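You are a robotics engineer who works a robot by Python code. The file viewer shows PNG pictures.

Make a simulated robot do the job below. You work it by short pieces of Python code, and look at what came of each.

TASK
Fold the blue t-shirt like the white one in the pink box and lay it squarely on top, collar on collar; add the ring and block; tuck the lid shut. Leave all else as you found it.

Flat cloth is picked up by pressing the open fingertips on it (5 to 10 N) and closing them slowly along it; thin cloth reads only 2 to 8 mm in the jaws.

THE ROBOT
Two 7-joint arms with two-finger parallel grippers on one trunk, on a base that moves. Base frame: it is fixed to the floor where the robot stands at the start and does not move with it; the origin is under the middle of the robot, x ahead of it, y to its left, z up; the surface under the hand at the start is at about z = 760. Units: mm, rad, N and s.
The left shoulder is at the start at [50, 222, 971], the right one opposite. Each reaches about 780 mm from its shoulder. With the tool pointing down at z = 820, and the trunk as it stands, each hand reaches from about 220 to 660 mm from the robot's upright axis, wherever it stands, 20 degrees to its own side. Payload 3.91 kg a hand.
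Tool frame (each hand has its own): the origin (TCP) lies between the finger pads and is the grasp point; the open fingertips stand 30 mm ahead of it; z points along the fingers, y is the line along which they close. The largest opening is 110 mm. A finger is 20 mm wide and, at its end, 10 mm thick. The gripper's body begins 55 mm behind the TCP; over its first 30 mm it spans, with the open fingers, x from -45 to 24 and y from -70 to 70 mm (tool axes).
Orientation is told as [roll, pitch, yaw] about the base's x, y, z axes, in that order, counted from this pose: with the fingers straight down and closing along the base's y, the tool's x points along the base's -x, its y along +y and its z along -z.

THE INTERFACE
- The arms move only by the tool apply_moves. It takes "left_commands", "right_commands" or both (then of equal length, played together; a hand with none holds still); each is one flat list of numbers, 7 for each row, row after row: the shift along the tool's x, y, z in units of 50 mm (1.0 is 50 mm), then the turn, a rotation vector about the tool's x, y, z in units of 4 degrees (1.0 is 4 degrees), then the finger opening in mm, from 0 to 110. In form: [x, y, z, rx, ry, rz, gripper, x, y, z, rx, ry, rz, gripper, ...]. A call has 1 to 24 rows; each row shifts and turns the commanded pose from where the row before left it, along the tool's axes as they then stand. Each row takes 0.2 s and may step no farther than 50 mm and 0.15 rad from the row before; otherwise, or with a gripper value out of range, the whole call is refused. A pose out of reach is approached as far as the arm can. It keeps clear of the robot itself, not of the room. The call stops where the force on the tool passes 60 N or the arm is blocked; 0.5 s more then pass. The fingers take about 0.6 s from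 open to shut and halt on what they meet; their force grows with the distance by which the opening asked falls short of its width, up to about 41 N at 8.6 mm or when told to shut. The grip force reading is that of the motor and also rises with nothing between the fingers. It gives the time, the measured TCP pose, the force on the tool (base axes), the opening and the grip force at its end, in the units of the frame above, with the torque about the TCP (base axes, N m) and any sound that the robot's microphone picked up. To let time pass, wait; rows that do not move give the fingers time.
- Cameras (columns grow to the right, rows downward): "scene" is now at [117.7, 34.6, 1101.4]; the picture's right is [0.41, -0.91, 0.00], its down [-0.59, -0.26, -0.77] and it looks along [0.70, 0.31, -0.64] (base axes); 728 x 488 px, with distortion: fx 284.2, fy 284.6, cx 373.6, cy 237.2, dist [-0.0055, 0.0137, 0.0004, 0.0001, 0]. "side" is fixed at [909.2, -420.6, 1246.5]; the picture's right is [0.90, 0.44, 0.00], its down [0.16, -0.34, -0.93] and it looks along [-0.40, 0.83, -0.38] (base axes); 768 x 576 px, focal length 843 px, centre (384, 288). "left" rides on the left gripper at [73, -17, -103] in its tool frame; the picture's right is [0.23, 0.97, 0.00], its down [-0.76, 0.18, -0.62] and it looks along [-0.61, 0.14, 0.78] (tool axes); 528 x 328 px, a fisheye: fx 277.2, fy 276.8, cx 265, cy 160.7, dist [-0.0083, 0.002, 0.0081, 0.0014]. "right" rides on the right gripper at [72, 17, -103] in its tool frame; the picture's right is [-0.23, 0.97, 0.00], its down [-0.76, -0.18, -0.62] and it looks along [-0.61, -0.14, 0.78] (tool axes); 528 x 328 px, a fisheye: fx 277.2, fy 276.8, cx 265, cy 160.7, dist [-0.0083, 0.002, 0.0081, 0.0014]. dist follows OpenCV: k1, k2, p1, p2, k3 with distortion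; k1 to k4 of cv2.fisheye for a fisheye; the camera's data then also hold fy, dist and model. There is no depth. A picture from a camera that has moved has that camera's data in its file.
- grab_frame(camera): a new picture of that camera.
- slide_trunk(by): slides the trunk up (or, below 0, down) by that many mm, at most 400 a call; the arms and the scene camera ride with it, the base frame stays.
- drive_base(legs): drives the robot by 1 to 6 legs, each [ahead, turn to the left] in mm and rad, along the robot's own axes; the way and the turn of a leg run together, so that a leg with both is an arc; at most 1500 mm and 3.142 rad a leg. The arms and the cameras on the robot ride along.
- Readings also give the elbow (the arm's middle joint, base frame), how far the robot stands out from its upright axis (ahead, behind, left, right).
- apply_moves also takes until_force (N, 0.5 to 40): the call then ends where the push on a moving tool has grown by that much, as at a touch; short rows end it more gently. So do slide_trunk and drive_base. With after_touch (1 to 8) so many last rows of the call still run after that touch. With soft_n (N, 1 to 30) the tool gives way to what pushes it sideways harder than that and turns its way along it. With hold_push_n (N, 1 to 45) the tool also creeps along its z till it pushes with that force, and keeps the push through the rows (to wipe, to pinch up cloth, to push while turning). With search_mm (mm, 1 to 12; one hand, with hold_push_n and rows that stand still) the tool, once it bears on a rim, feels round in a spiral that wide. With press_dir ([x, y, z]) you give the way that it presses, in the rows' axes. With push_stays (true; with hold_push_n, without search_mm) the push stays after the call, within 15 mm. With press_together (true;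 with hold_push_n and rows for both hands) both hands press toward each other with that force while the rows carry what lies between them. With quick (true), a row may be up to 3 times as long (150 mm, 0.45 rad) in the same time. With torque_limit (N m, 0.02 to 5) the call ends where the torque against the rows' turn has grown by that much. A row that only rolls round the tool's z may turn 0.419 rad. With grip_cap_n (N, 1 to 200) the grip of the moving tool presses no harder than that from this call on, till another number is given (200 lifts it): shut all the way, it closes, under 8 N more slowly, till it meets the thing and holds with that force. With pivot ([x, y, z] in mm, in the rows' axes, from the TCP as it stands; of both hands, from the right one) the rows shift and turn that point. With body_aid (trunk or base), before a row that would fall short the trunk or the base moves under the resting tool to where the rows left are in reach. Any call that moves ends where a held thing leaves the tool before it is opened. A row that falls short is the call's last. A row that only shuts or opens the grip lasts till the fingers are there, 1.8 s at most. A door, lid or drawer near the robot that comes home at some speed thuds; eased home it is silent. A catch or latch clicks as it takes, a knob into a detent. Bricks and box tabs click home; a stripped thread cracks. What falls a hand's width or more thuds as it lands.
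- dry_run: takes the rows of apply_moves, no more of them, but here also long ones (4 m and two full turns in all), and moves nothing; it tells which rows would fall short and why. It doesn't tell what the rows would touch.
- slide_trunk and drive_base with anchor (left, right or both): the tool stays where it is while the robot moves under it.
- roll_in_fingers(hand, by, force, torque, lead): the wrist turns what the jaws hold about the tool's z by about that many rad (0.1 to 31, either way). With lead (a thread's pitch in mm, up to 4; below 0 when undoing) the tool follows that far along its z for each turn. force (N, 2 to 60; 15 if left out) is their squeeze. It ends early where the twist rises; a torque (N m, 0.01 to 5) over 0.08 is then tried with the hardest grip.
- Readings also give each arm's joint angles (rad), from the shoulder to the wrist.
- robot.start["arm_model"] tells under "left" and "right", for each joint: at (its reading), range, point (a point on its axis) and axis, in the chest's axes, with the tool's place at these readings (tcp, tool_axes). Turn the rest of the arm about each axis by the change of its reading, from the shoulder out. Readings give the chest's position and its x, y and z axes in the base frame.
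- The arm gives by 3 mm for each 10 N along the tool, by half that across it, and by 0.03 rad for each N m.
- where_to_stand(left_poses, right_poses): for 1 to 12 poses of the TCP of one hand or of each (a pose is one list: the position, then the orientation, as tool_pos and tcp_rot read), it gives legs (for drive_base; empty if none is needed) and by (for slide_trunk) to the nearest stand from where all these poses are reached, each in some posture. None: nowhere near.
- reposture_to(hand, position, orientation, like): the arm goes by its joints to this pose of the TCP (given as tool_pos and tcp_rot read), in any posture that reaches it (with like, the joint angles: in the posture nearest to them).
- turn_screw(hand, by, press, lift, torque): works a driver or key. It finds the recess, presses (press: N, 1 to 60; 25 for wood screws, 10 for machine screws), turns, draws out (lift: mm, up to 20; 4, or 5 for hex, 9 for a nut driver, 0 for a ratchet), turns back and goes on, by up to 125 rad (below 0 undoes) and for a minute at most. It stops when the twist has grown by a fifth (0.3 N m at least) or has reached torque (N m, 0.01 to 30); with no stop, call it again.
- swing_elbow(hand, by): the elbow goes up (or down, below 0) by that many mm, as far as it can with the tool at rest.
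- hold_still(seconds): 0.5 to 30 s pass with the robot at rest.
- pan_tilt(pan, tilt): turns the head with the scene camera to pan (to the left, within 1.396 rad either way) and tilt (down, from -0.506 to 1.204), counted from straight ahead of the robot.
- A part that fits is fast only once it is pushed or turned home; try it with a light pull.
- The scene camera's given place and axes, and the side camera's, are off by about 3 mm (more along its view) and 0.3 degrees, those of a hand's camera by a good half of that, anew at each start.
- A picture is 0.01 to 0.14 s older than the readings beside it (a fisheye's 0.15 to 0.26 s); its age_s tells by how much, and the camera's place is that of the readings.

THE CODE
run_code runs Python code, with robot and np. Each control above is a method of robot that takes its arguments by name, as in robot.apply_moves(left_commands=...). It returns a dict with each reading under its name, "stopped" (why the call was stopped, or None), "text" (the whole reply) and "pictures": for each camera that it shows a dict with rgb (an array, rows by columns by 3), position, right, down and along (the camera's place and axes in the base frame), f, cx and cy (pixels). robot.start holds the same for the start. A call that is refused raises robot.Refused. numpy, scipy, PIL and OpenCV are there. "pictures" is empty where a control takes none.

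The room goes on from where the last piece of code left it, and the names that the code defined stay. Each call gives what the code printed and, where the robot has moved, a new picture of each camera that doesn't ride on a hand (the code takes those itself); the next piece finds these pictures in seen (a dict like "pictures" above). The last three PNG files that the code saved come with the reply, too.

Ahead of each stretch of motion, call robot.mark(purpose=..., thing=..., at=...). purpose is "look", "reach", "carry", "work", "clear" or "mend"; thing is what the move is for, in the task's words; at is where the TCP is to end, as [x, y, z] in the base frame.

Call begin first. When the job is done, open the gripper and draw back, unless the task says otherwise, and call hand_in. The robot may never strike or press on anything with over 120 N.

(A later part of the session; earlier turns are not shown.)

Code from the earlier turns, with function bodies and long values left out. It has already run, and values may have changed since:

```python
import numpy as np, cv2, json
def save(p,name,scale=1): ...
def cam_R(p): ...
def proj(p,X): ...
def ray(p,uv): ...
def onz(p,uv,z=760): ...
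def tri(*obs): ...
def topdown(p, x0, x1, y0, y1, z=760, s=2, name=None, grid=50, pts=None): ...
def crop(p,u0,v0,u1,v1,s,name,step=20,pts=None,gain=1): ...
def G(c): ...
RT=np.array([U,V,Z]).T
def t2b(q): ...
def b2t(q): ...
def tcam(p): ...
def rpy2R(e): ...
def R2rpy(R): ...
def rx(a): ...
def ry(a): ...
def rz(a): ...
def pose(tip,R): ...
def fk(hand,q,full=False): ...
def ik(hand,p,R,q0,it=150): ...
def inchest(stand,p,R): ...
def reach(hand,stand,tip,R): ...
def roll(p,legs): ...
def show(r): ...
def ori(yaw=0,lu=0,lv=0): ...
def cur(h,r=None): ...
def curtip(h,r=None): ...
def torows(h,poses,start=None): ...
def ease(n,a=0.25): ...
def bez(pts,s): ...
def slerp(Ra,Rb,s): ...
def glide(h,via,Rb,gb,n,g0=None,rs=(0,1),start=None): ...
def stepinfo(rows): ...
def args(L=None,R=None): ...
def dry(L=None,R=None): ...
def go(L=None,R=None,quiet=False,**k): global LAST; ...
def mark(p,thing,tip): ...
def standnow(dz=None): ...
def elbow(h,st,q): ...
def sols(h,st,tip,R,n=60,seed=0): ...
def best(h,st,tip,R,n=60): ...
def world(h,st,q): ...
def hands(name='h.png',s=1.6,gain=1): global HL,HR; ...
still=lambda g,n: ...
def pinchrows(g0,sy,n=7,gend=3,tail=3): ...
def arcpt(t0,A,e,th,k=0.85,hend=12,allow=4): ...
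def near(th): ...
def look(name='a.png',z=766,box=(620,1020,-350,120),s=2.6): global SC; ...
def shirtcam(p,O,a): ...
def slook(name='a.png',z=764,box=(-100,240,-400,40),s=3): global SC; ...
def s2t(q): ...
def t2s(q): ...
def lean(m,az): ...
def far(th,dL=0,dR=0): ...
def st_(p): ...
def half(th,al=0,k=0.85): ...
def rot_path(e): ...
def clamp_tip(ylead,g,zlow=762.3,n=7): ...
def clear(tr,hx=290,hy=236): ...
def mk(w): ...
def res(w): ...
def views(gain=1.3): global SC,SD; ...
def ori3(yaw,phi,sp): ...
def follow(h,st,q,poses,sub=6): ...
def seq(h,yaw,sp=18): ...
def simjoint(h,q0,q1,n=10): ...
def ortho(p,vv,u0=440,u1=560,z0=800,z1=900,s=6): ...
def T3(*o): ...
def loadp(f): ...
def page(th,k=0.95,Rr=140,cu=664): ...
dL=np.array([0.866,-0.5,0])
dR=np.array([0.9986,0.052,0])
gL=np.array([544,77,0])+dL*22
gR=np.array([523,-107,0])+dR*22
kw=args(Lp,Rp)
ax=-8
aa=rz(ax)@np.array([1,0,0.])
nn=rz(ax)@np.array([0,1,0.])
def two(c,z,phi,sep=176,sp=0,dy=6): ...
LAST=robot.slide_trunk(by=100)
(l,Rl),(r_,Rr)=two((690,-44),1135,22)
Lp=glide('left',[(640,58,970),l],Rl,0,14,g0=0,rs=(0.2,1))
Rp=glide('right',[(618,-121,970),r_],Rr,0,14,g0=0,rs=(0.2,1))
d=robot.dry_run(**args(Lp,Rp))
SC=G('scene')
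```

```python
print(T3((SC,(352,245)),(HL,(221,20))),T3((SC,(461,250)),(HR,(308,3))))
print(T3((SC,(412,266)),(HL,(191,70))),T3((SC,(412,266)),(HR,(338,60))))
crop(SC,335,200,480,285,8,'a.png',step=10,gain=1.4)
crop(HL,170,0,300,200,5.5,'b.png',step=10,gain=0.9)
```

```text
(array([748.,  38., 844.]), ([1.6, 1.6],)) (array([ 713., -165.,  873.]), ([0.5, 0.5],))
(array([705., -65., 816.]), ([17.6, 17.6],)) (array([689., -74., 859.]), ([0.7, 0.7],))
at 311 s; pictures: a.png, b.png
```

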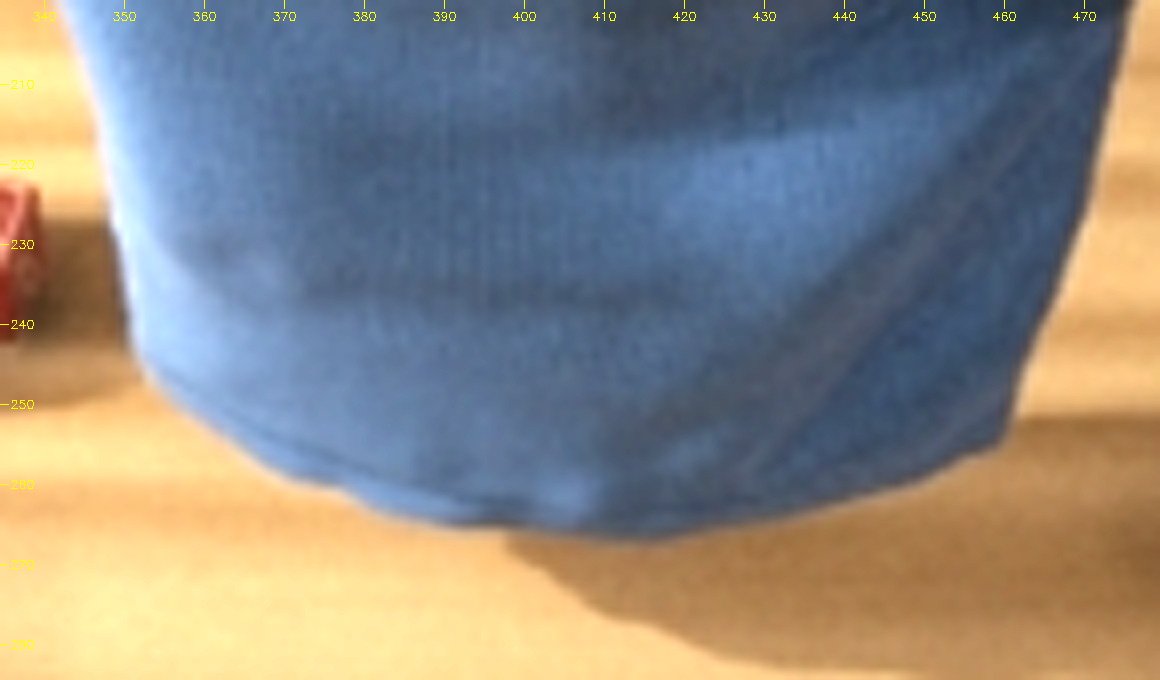

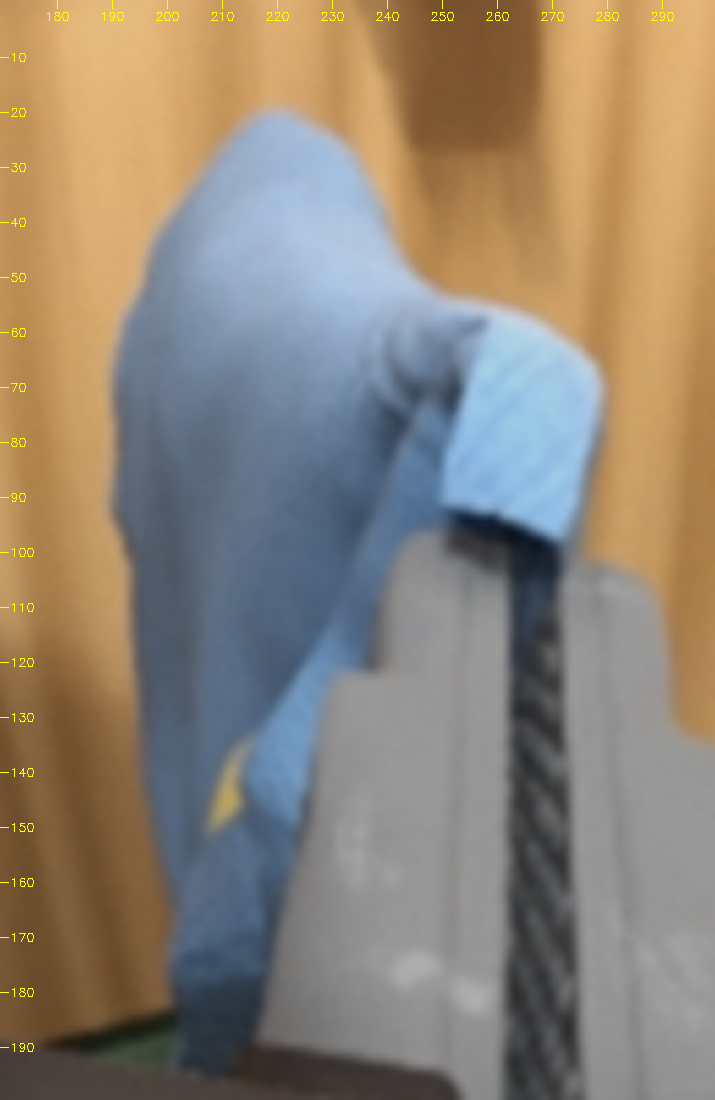

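```python
mark('mend','blue t-shirt',(560,-26,825))
def cpt(u): return (u,-26+(u-565)*np.tan(np.radians(ax)))
def seq2(keys,n):
    K=np.array(keys,float);ss=np.linspace(0,1,300);C=np.array([bez(list(K),s) for s in ss]);Ls=np.r_[0,np.cumsum(np.linalg.norm(np.diff(C[:,:2],axis=0),axis=1))]+ss*1e-3
    Lo,Ro=[],[]
    for e in ease(n):
        k=bez(list(K),np.interp(e*Ls[-1],Ls,ss));(l,Rl),(r_,Rr)=two(cpt(k[0]),k[1],k[2],k[3]);Lo.append((l,Rl,0));Ro.append((r_,Rr,0))
    return Lo,Ro
L1,R1=seq2([(690,1135,22,176),(800,1135,32,179),(850,1080,38,180)],9)
d=robot.dry_run(**args(L1,R1));print(d['text'])
if 'every row' in d['text']:
    go(L1,R1,quiet=True)
    L2,R2=seq2([(850,1080,38,180),(800,1015,30,181),(660,905,15,182),(565,828,8,182)],19)
    d=robot.dry_run(**args(L2,R2));print(d['text'])
    if 'every row' in d['text']: go(L2,R2)
hands('b.png',1.5,1.3);SC=G('scene');crop(SC,270,190,520,420,4.4,'a.png',gain=1.4,step=20)
```

```text
every row is in reach
every row is in reach
t 318.1 stopped None
left tip [577.6  64.6 827.8] z [0.14, -0.02, -0.99] y [0.96, -0.24, 0.14] F [-0.1  1.2  2.1] gap 3.1 gf 40.6 elb [ 598.9  346.5 1109. ]
right tip [ 551.3 -117.   827.6] z [0.14, -0.02, -0.99] y [-0.99, 0.03, -0.14] F [-1.5 -0.1  1.3] gap 3.1 gf 41.0 elb [ 573.  -391.7 1097. ]
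stand [289.3   0.1] 0.06 chest z 1184.5
at 318 s; pictures: scene, side, b.png, a.png
```

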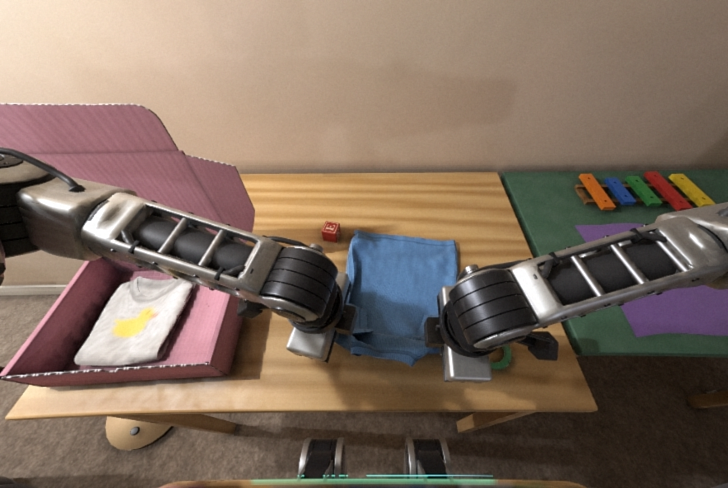

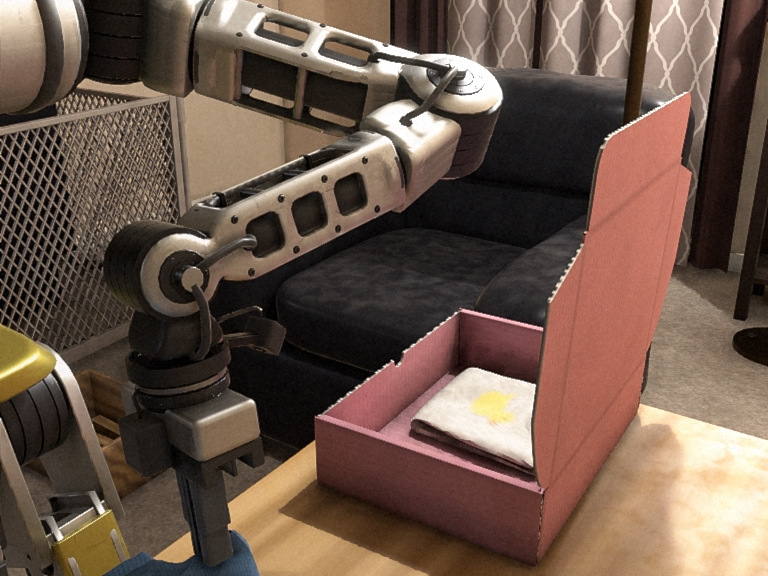

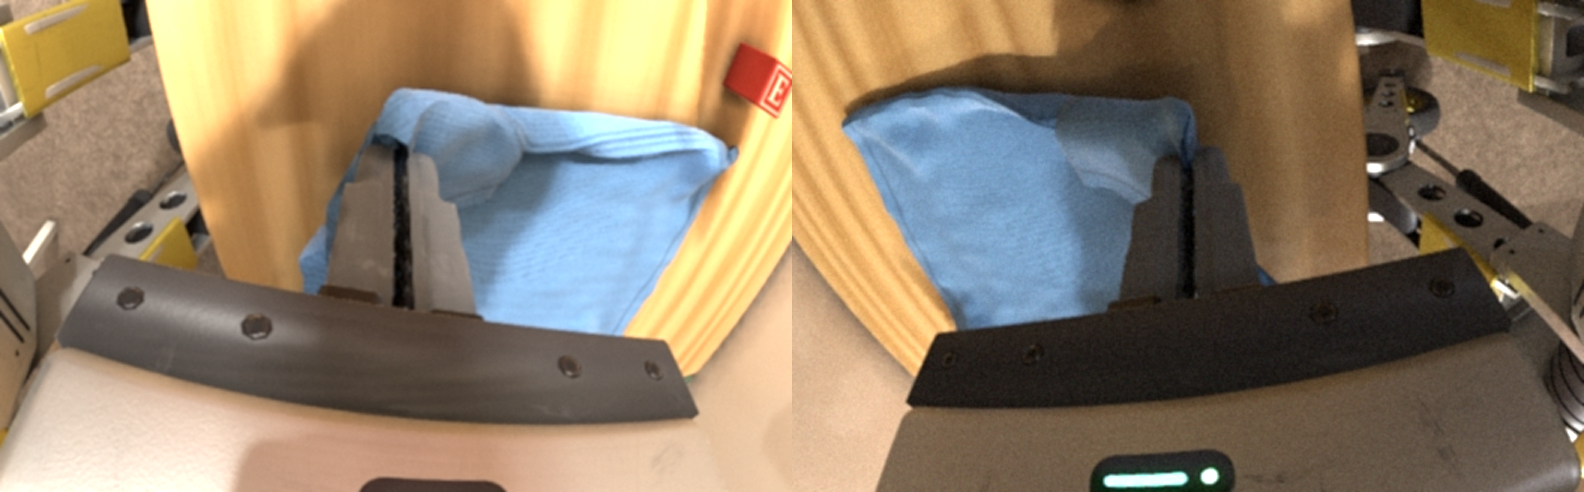

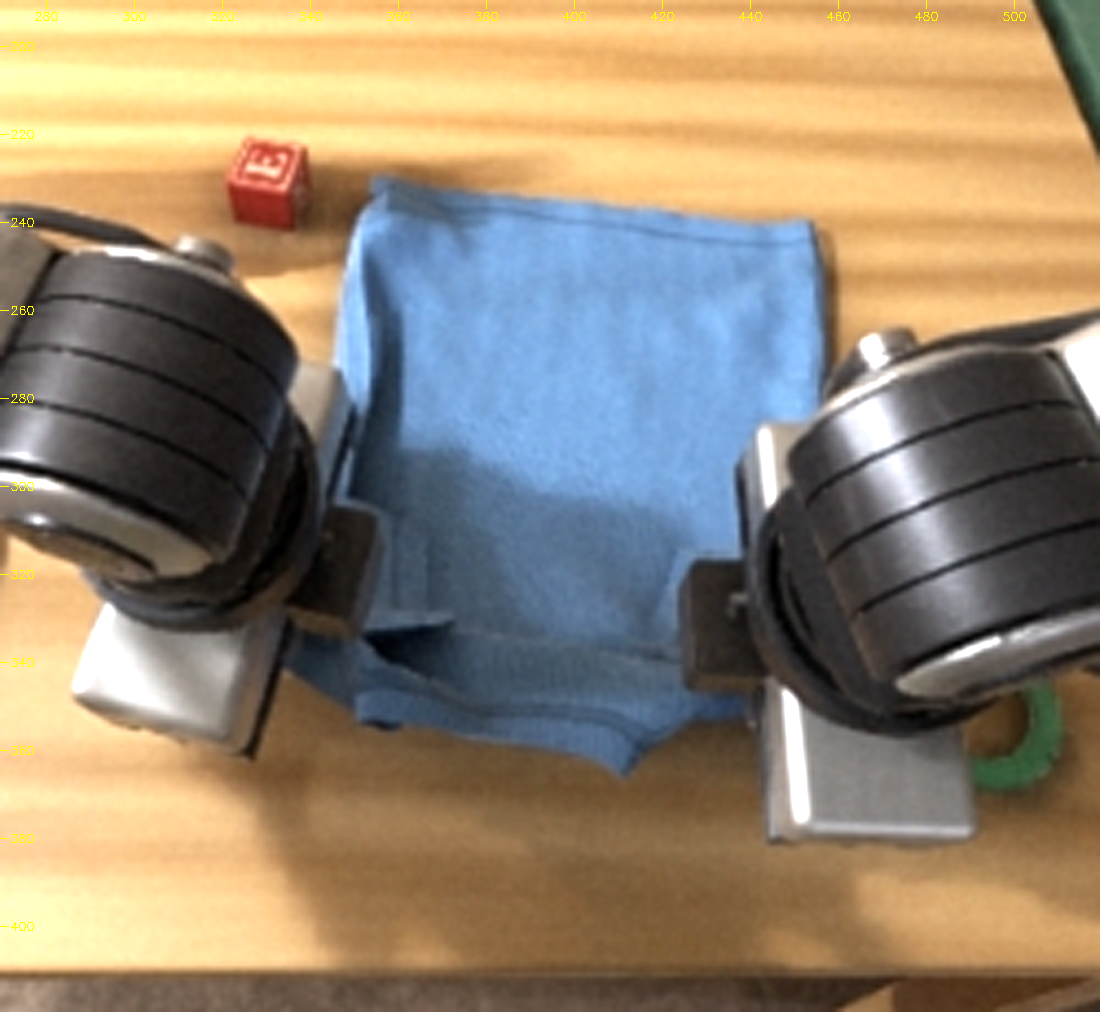

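```python
print(np.round(onz(tcam(SC),[(355,230.5),(454,240)],764)))
L1,R1=seq2([(565,828,8,182),(538,825,10,182),(536,800,14,182),(540,778,16,182)],8)
def rel(h,P,n=9):
    t=P[-1][0];R_=P[-1][1]
    b=glide(h,[t-aa*10+[0,0,2]],R_,26,3,g0=6,start=st_(P[-1]))
    c=glide(h,[t-aa*22+[0,0,12],t-aa*15+[0,0,70]+(nn*25 if h=='left' else -nn*25)],R_,30,6,g0=26,start=st_(b[-1]))
    return b+c
Lp=L1+rel('left',L1);Rp=R1+rel('right',R1)
d=robot.dry_run(**args(Lp,Rp));print(d['text'])
if 'every row' in d['text']: go(Lp,Rp)
hands('b.png',1.5,1.3);SC=G('scene');crop(SC,270,190,520,420,4.4,'a.png',gain=1.4,step=20)
```

```text
[[ 851.   41.  764.]
 [ 821. -195.  764.]]
right hand would fall short: row 15, 16, 17 (row 15: joint 4 at its end (1 is at the shoulder); short by 13.0 mm and 0.0 rad; the last pose is in reach with the trunk moved by 50.0 mm; with body_aid the robot looks for a place from which the rows are in reach)
at 318 s; pictures: scene, side, b.png, a.png
```

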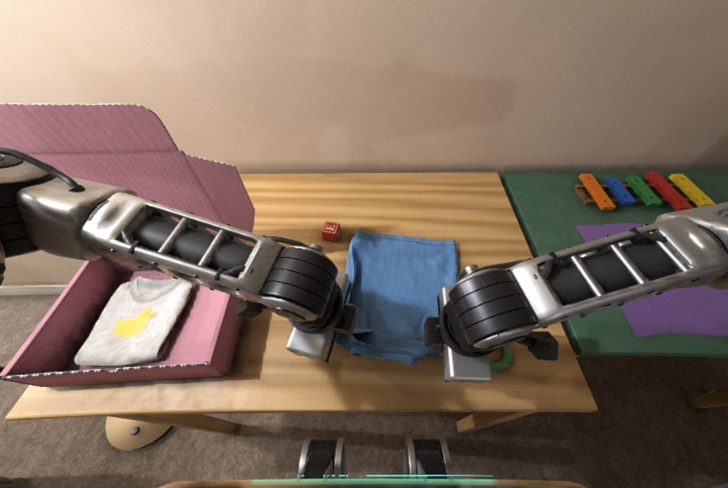

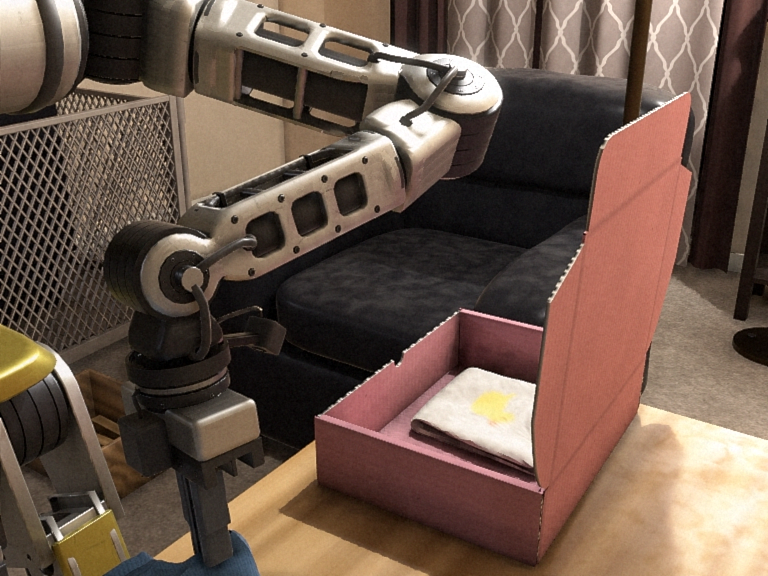

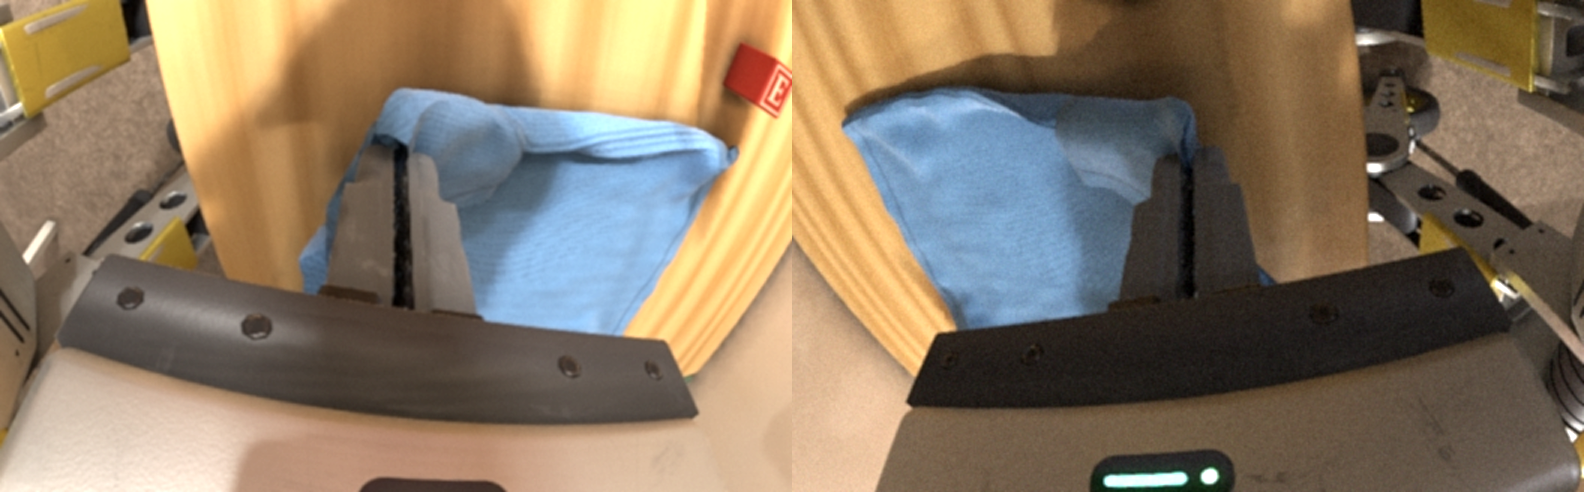

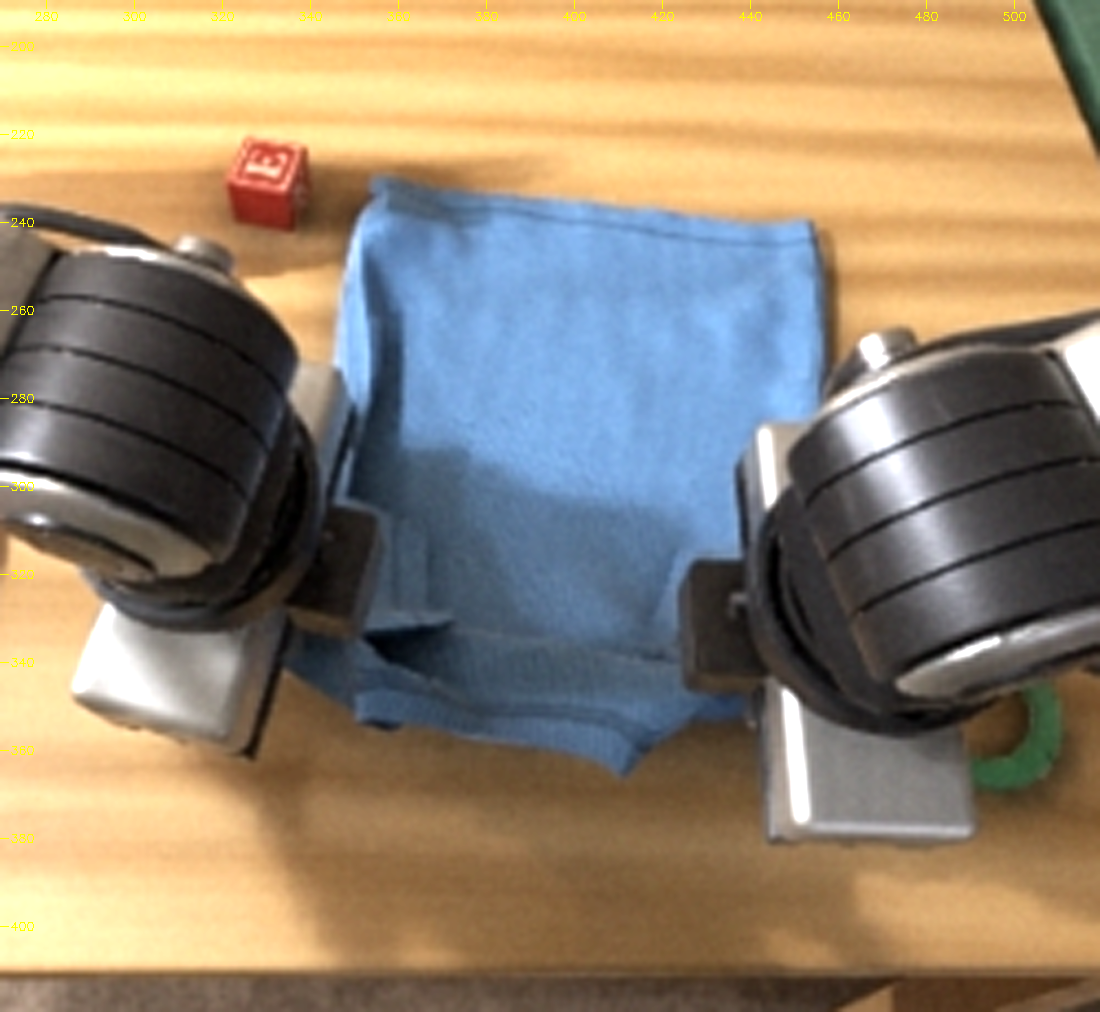

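```python
def rel(h,P):
    t=P[-1][0];R_=P[-1][1];s=1 if h=='left' else -1
    b=glide(h,[t-aa*10+[0,0,2]],R_,26,3,g0=6,start=st_(P[-1]))
    R2_=two((0,0),0,0)[0 if s>0 else 1][1]
    c=glide(h,[t-aa*18+[0,0,14],t-aa*10+[0,0,70],t+aa*45+[0,0,78]+nn*35*s],R2_,30,8,g0=26,start=st_(b[-1]))
    return b+c
Lp=L1+rel('left',L1);Rp=R1+rel('right',R1)
d=robot.dry_run(**args(Lp,Rp));print(d['text'])
if 'every row' in d['text']: go(Lp,Rp)
hands('b.png',1.5,1.3);SC=G('scene');crop(SC,290,200,500,410,5.2,'a.png',gain=1.4,step=20)
topdown(tcam(SC),460,880,-230,140,z=766,s=2.8,grid=20,name='c.png');
```

```text
every row is in reach
t 322.6 stopped None
left tip [601.6  95.9 855.9] z [0.0, 0.0, -1.0] y [0.97, -0.24, 0.0] F [-0.7 -0.5  1.3] gap 30.6 gf 0.0 elb [ 589.2  377.3 1137. ]
right tip [ 567.2 -153.5  856.2] z [-0.0, -0.0, -1.0] y [-1.0, 0.04, -0.0] F [ 0.7 -1.   2.2] gap 30.4 gf 0.0 elb [ 546.2 -435.2 1130. ]
stand [289.2   0.1] 0.06 chest z 1183.6
at 323 s; pictures: scene, side, b.png, a.png, c.png
```

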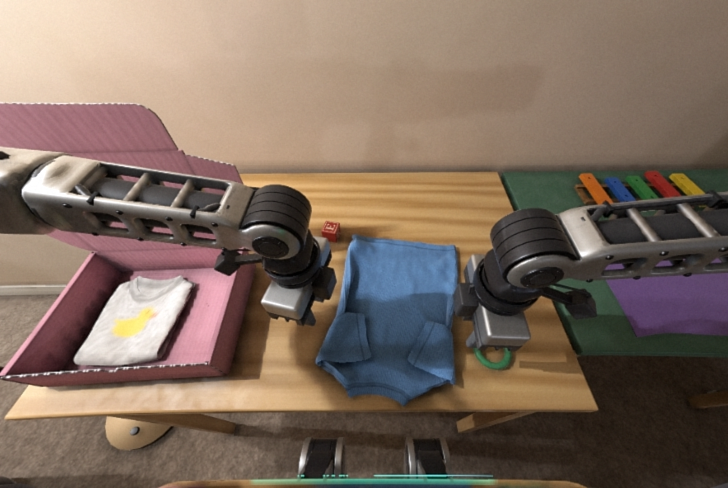

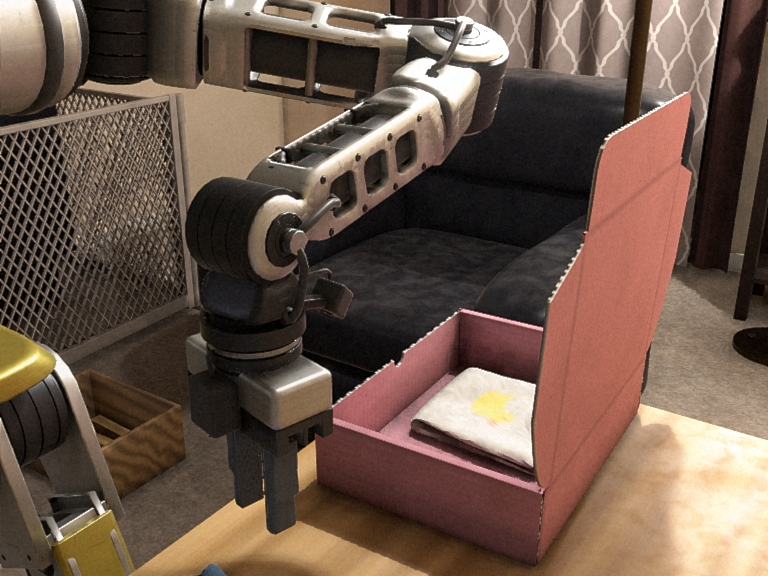

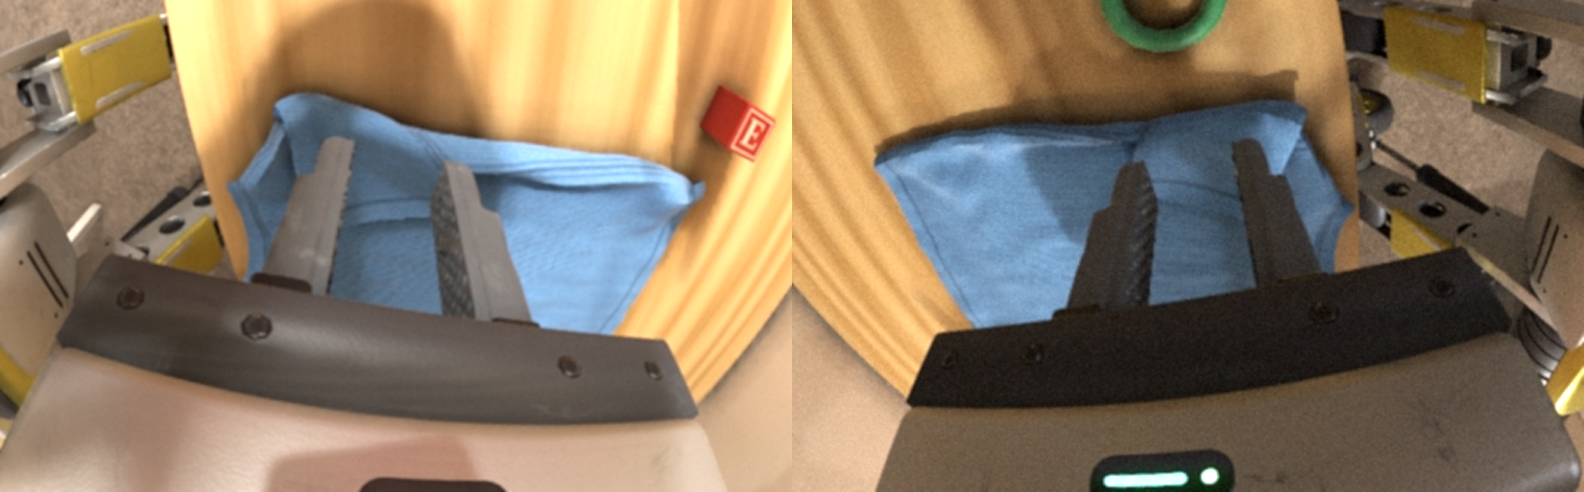

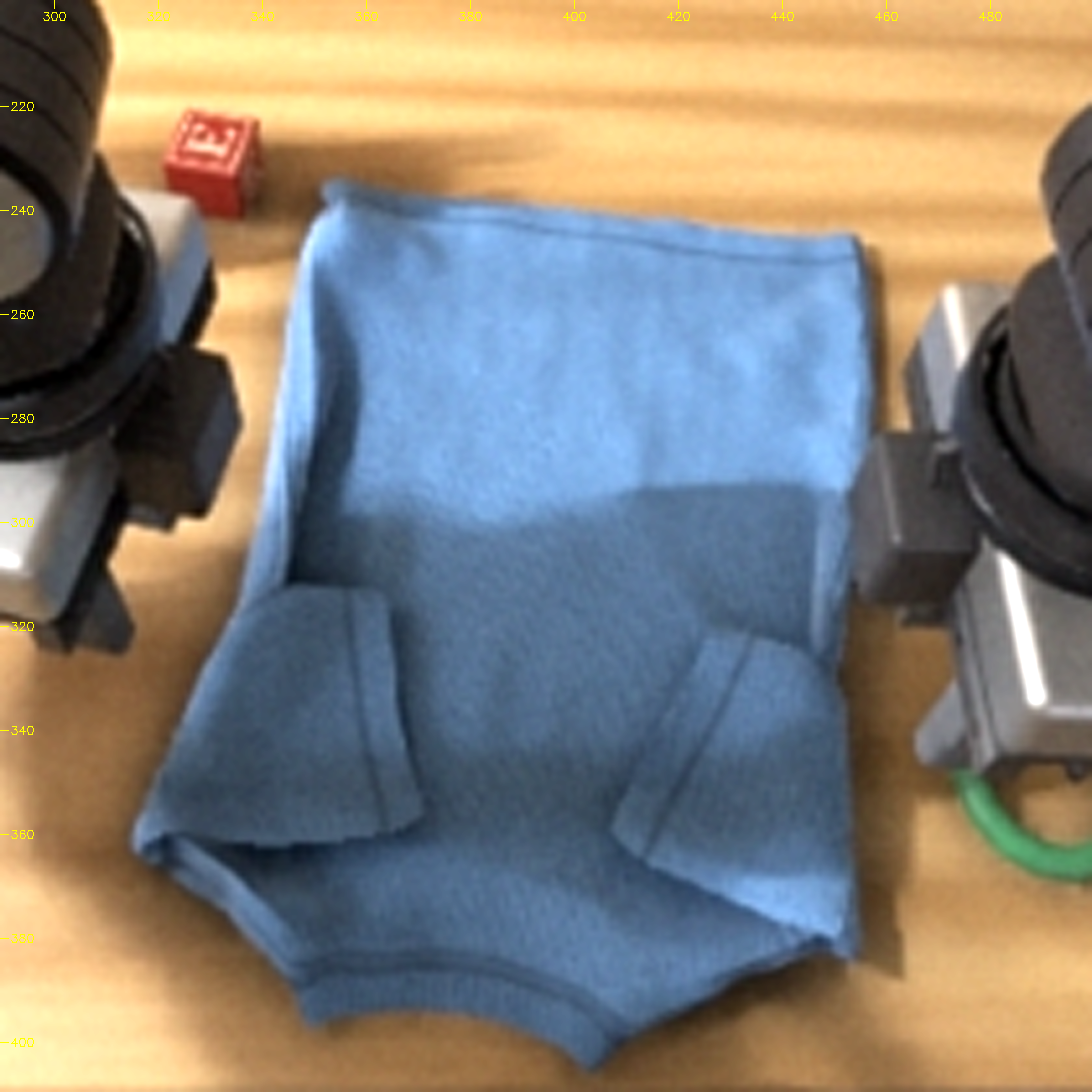

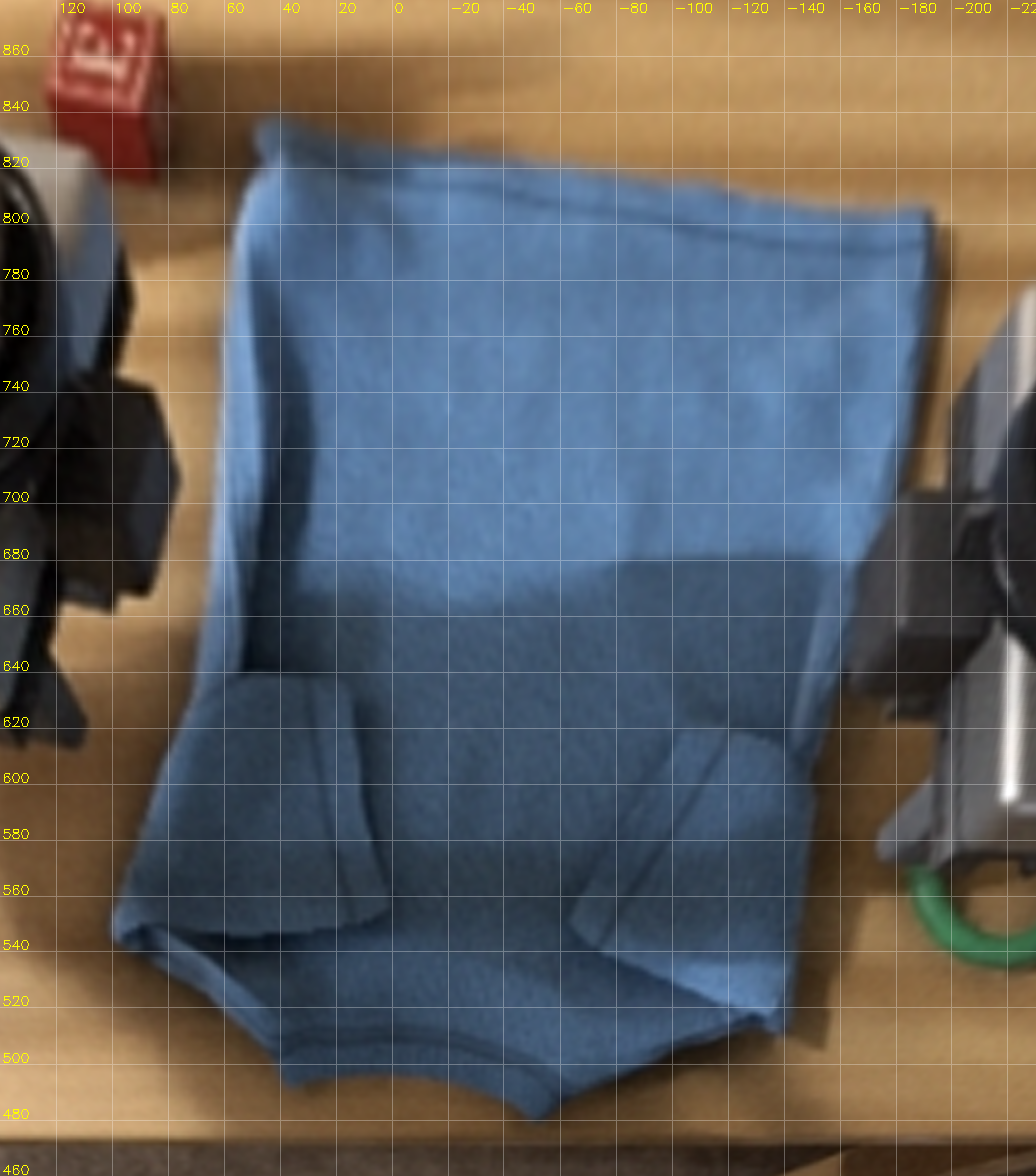

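```python
OS=np.array([487,-7,0.]);aS=-11
def S(x,y,z=0): return OS+rz(aS)@np.array([x,y,0.])+[0,0,z]
def Sinv(p): q=rz(-aS)@(np.array(p,float)-OS);return np.round(q,1)
def oS(yaw=0,phi=0,sp=0): return RT@rz(aS)@RT.T@ori3(yaw,phi,sp)
mark('reach','blue t-shirt',S(88,40,790))
LAST=robot.slide_trunk(by=-115,anchor='both');show(LAST)
Lp=glide('left',[S(100,70,850),S(86,42,800)],oS(20,0,0),30,19,rs=(0,0.95))
Rp=glide('right',[S(220,-110,900),S(312,108,880),S(314,108,800)],oS(0,15,0),32,19,rs=(0,0.9))
kw=args(Lp,Rp);d=robot.dry_run(**kw);print(d['text'],{k:stepinfo(v) for k,v in kw.items()})
```

```text
t 325.0 stopped None
left tip [601.5  95.9 857.1] z [0.0, 0.0, -1.0] y [0.97, -0.24, 0.0] F [-1.1 -0.1  2.3] gap 30.6 gf 0.1 elb [ 588.2  384.3 1085. ]
right tip [ 567.1 -154.   857.1] z [0.0, -0.0, -1.0] y [-1.0, 0.04, -0.0] F [ 1.4 -0.9  0.5] gap 30.4 gf 0.1 elb [ 547.1 -441.1 1077. ]
stand [289.2   0.1] 0.06 chest z 1069.0
every row is in reach {'left_commands': (np.float64(7.3), np.float64(0.146)), 'right_commands': (np.float64(25.3), np.float64(0.136))}
at 325 s; pictures: scene, side
```

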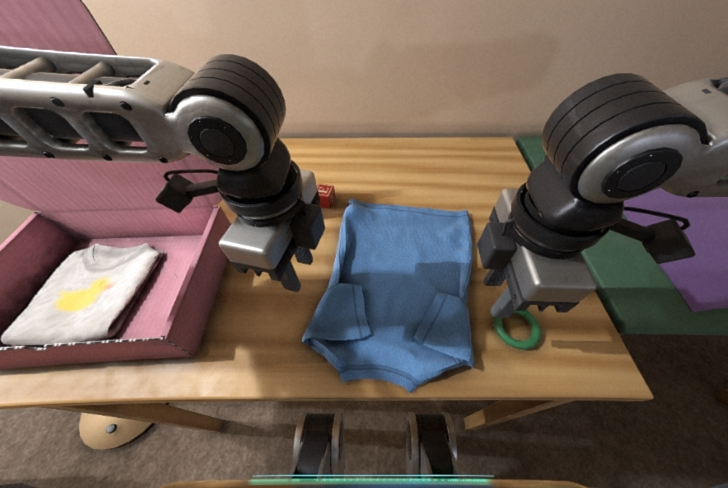

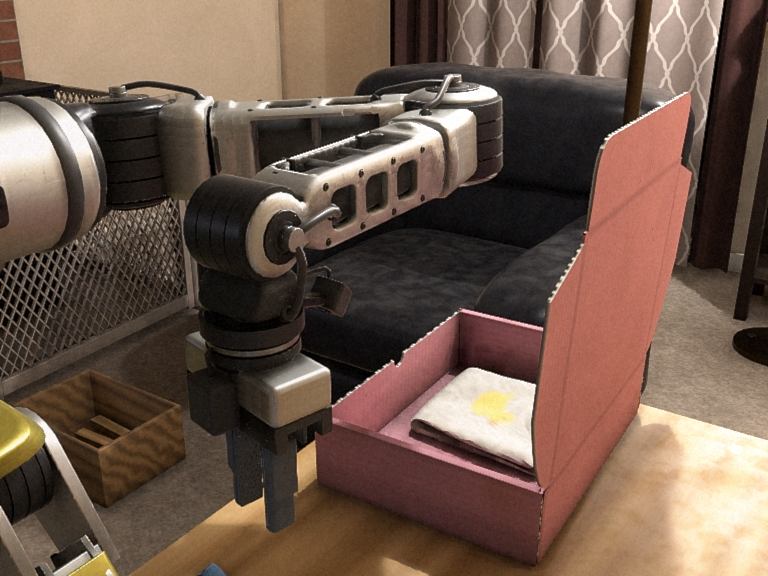

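```python
SC0=G('scene')
go(Lp,Rp);hands('b.png',1.5,1.2)
crop(HL,140,0,400,200,4.2,'a.png',gain=1.3,pts=[t2b(S(86,42,770))])
crop(HR,140,0,400,200,4.2,'c.png',gain=1.3,pts=[t2b(S(314,108,765))])
```

```text
t 329.1 stopped None
left tip [579.7  17.4 798.7] z [-0.0, 0.0, -1.0] y [-0.16, 0.99, 0.0] F [0.  0.4 0.6] gap 30.6 gf 0.0 elb [ 626.  301. 1046.]
right tip [815.5  40.1 798.2] z [0.25, -0.04, -0.97] y [0.19, 0.98, 0.0] F [-2.1 -1.1  0.6] gap 30.4 gf 0.1 elb [ 637.4 -209.  1044. ]
stand [289.3   0.1] 0.06 chest z 1067.0
at 329 s; pictures: scene, side, b.png, a.png, c.png
```

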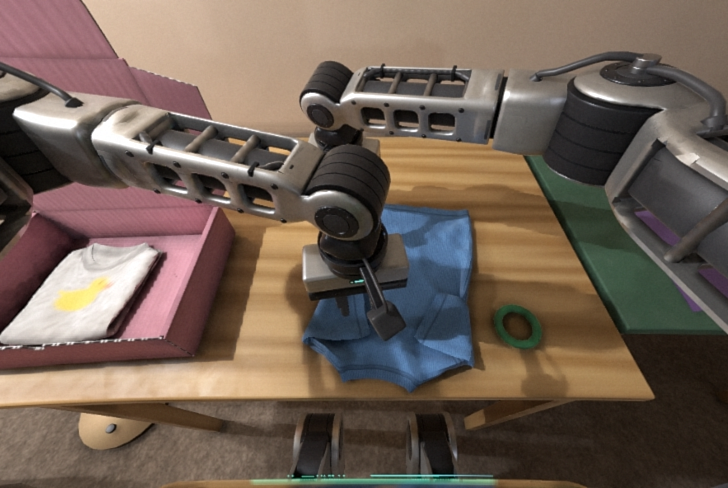

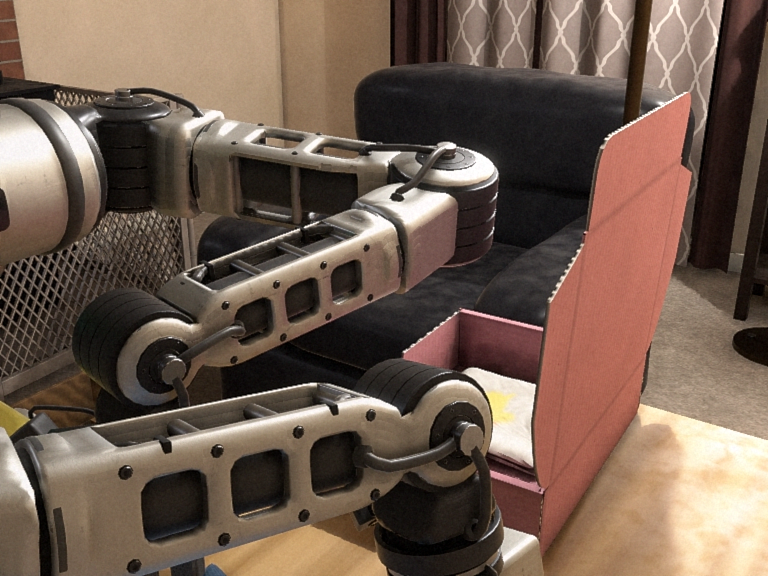

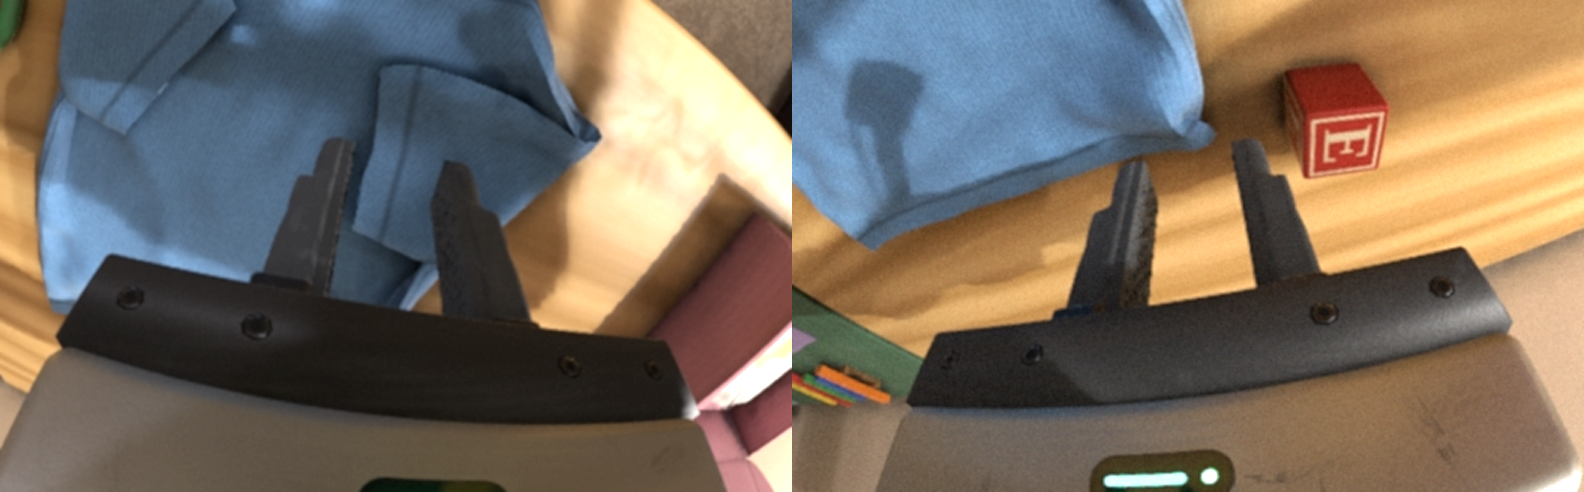

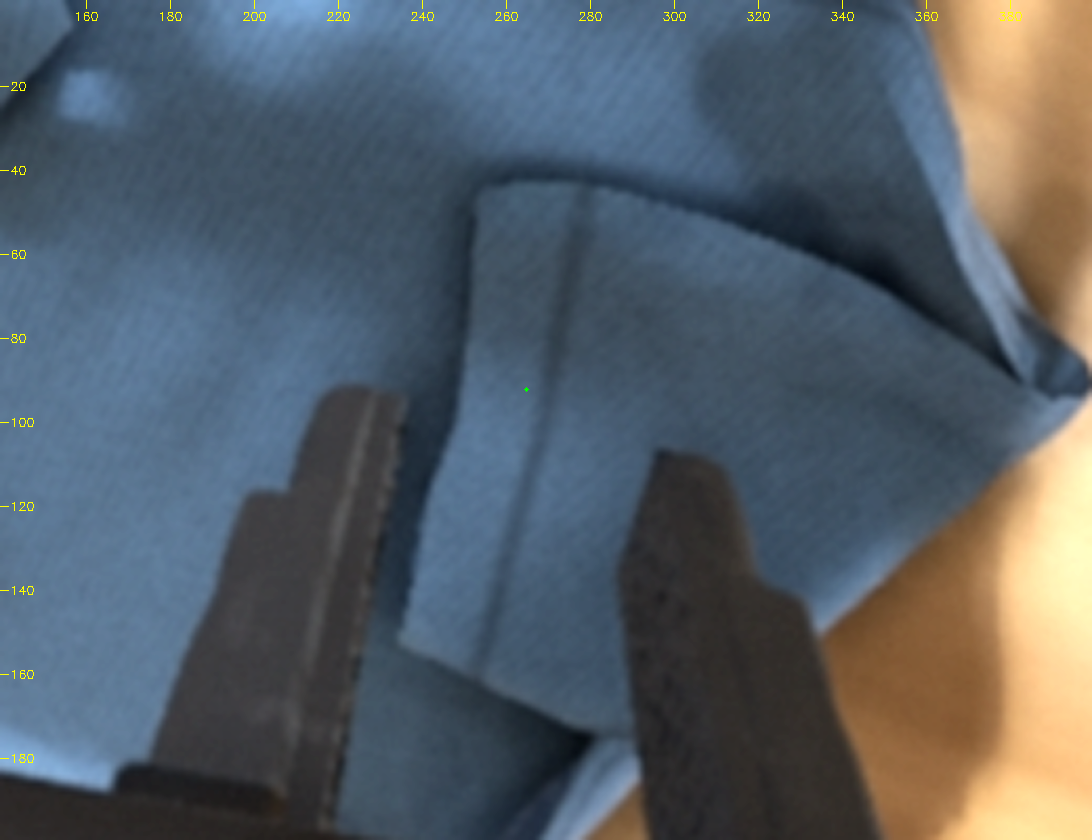

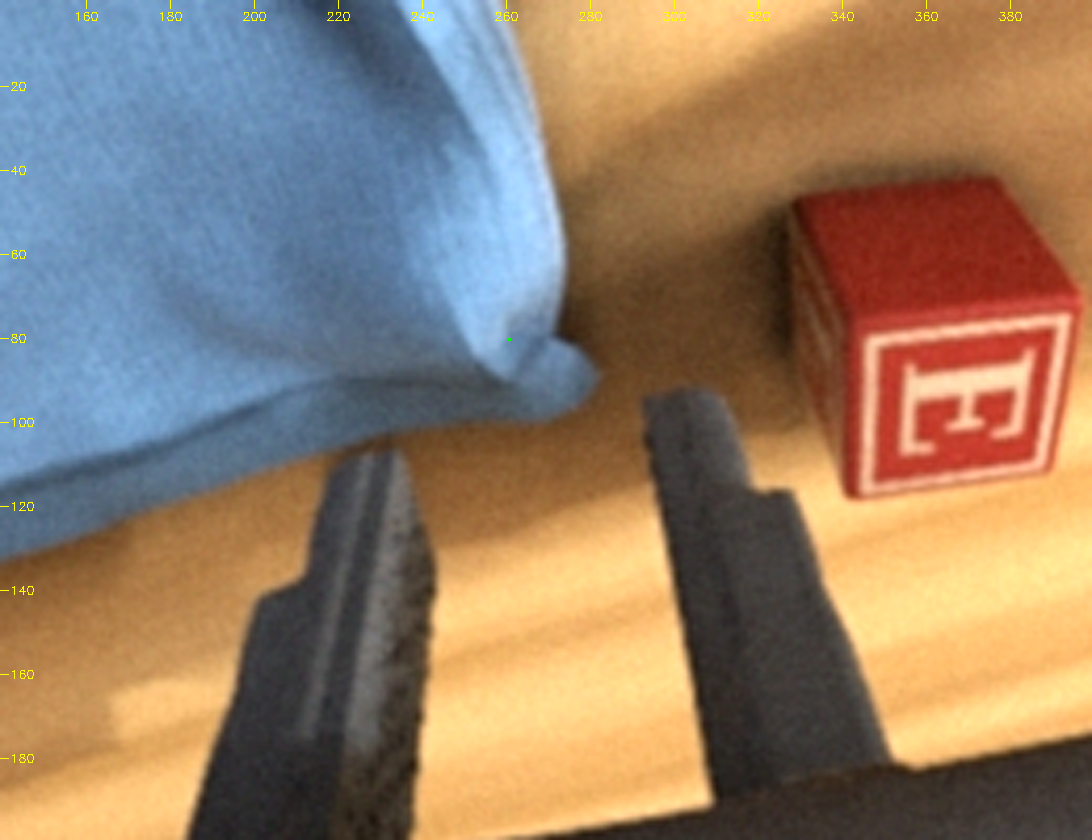

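```python
crop(SC0,295,190,385,350,7,'a.png',step=10,gain=1.4)
def TS(*o):
    r=tri(*o);return Sinv(b2t(r[0])),r[1]
print('cuff top',TS((SC0,(370,337)),(HL,(253,45))))
print('cuff far',TS((SC0,(362,285.5)),(HL,(235,151))))
print([Sinv(p) for p in onz(tcam(HL),[(253,45),(249,98),(235,151)],772)])
print([Sinv(p) for p in onz(tcam(HR),[(282,90),(274,60),(262,0),(262,100),(200,112)],766)])
```

```text
cuff top (array([ 73.1,  23.4, 729.4]), [0.0, 0.0])
cuff far (array([143.4,  51.3, 761.2]), [0.6, 0.6])
[array([ 63. ,  18.8, 772. ]), array([ 94.1,  35.2, 772. ]), array([135.6,  48.6, 772. ])]
[array([324.7, 119.9, 766. ]), array([300.3, 119.4, 766. ]), array([260.6, 121.2, 766. ]), array([329.7, 105.2, 766. ]), array([327.7,  60.8, 766. ])]
at 329 s; pictures: a.png
```

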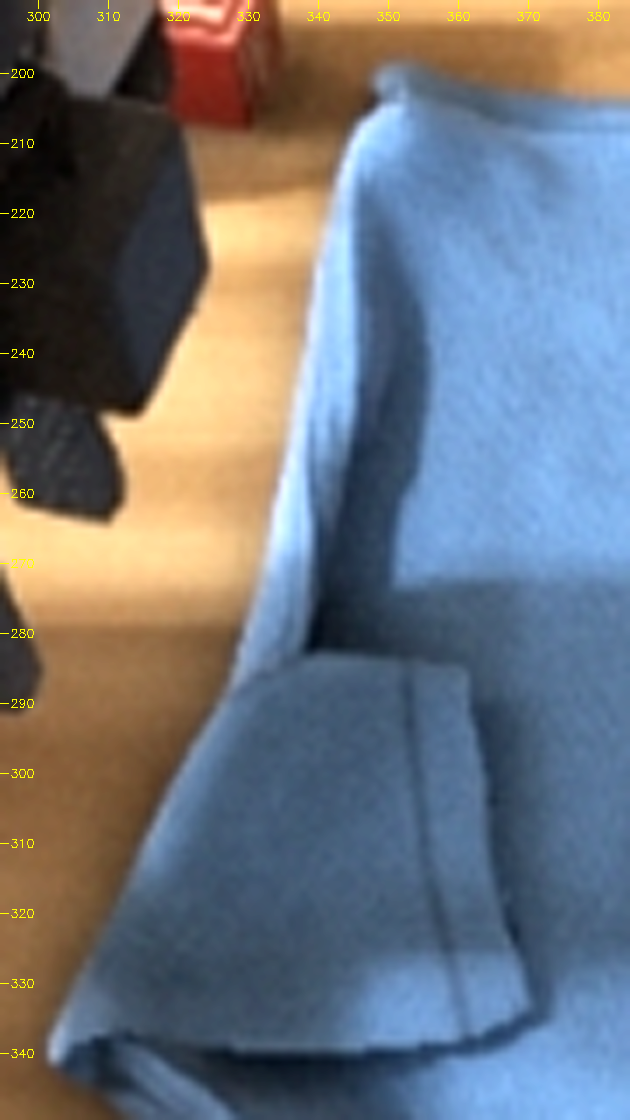

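```python
RLc=oS(25,0,3);RRc=oS(0,15,0)
Lp=glide('left',[S(79.5,40,785),S(79.5,40,767)],RLc,30,5)
Rp=glide('right',[S(314,107,785),S(314,107,767)],RRc,32,5)
go(Lp,Rp,quiet=True)
LAST=robot.apply_moves(left_commands=still(30,5),right_commands=still(32,5),hold_push_n=7);show(LAST)
hands('a.png',1.5,1.2)
if LAST['right_wrist_force'][2]>3.5:
    LAST=robot.apply_moves(left_commands=pinchrows(30,1,7,gend=4),right_commands=pinchrows(32,1,7,gend=4),hold_push_n=6);show(LAST)
    hands('b.png',1.5,1.2)
```

```text
t 331.7 stopped None
left tip [572.5  17.3 763.3] z [0.01, 0.05, -1.0] y [-0.24, 0.97, 0.04] F [-1.6 -1.3  7.4] gap 29.6 gf 0.0 elb [ 628.3  286.2 1026. ]
right tip [817.2  37.6 763.8] z [0.26, -0.05, -0.97] y [0.19, 0.98, -0.0] F [-2.5 -0.5  7.1] gap 30.6 gf 0.3 elb [ 634.8 -205.4 1024. ]
stand [289.2   0.1] 0.06 chest z 1067.2
t 333.8 stopped None
left tip [569.1  29.7 763.8] z [0.02, 0.05, -1.0] y [-0.24, 0.97, 0.05] F [ 0.4 -1.6  5.7] gap 4.1 gf 41.3 elb [ 625.6  296.9 1027. ]
right tip [820.5  50.3 764.1] z [0.26, -0.05, -0.96] y [0.19, 0.98, 0.0] F [-1.9 -4.1  6.2] gap 4.6 gf 5.6 elb [ 633.7 -191.4 1023. ]
stand [289.3   0.1] 0.06 chest z 1067.0
at 334 s; pictures: scene, side, a.png, b.png
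```

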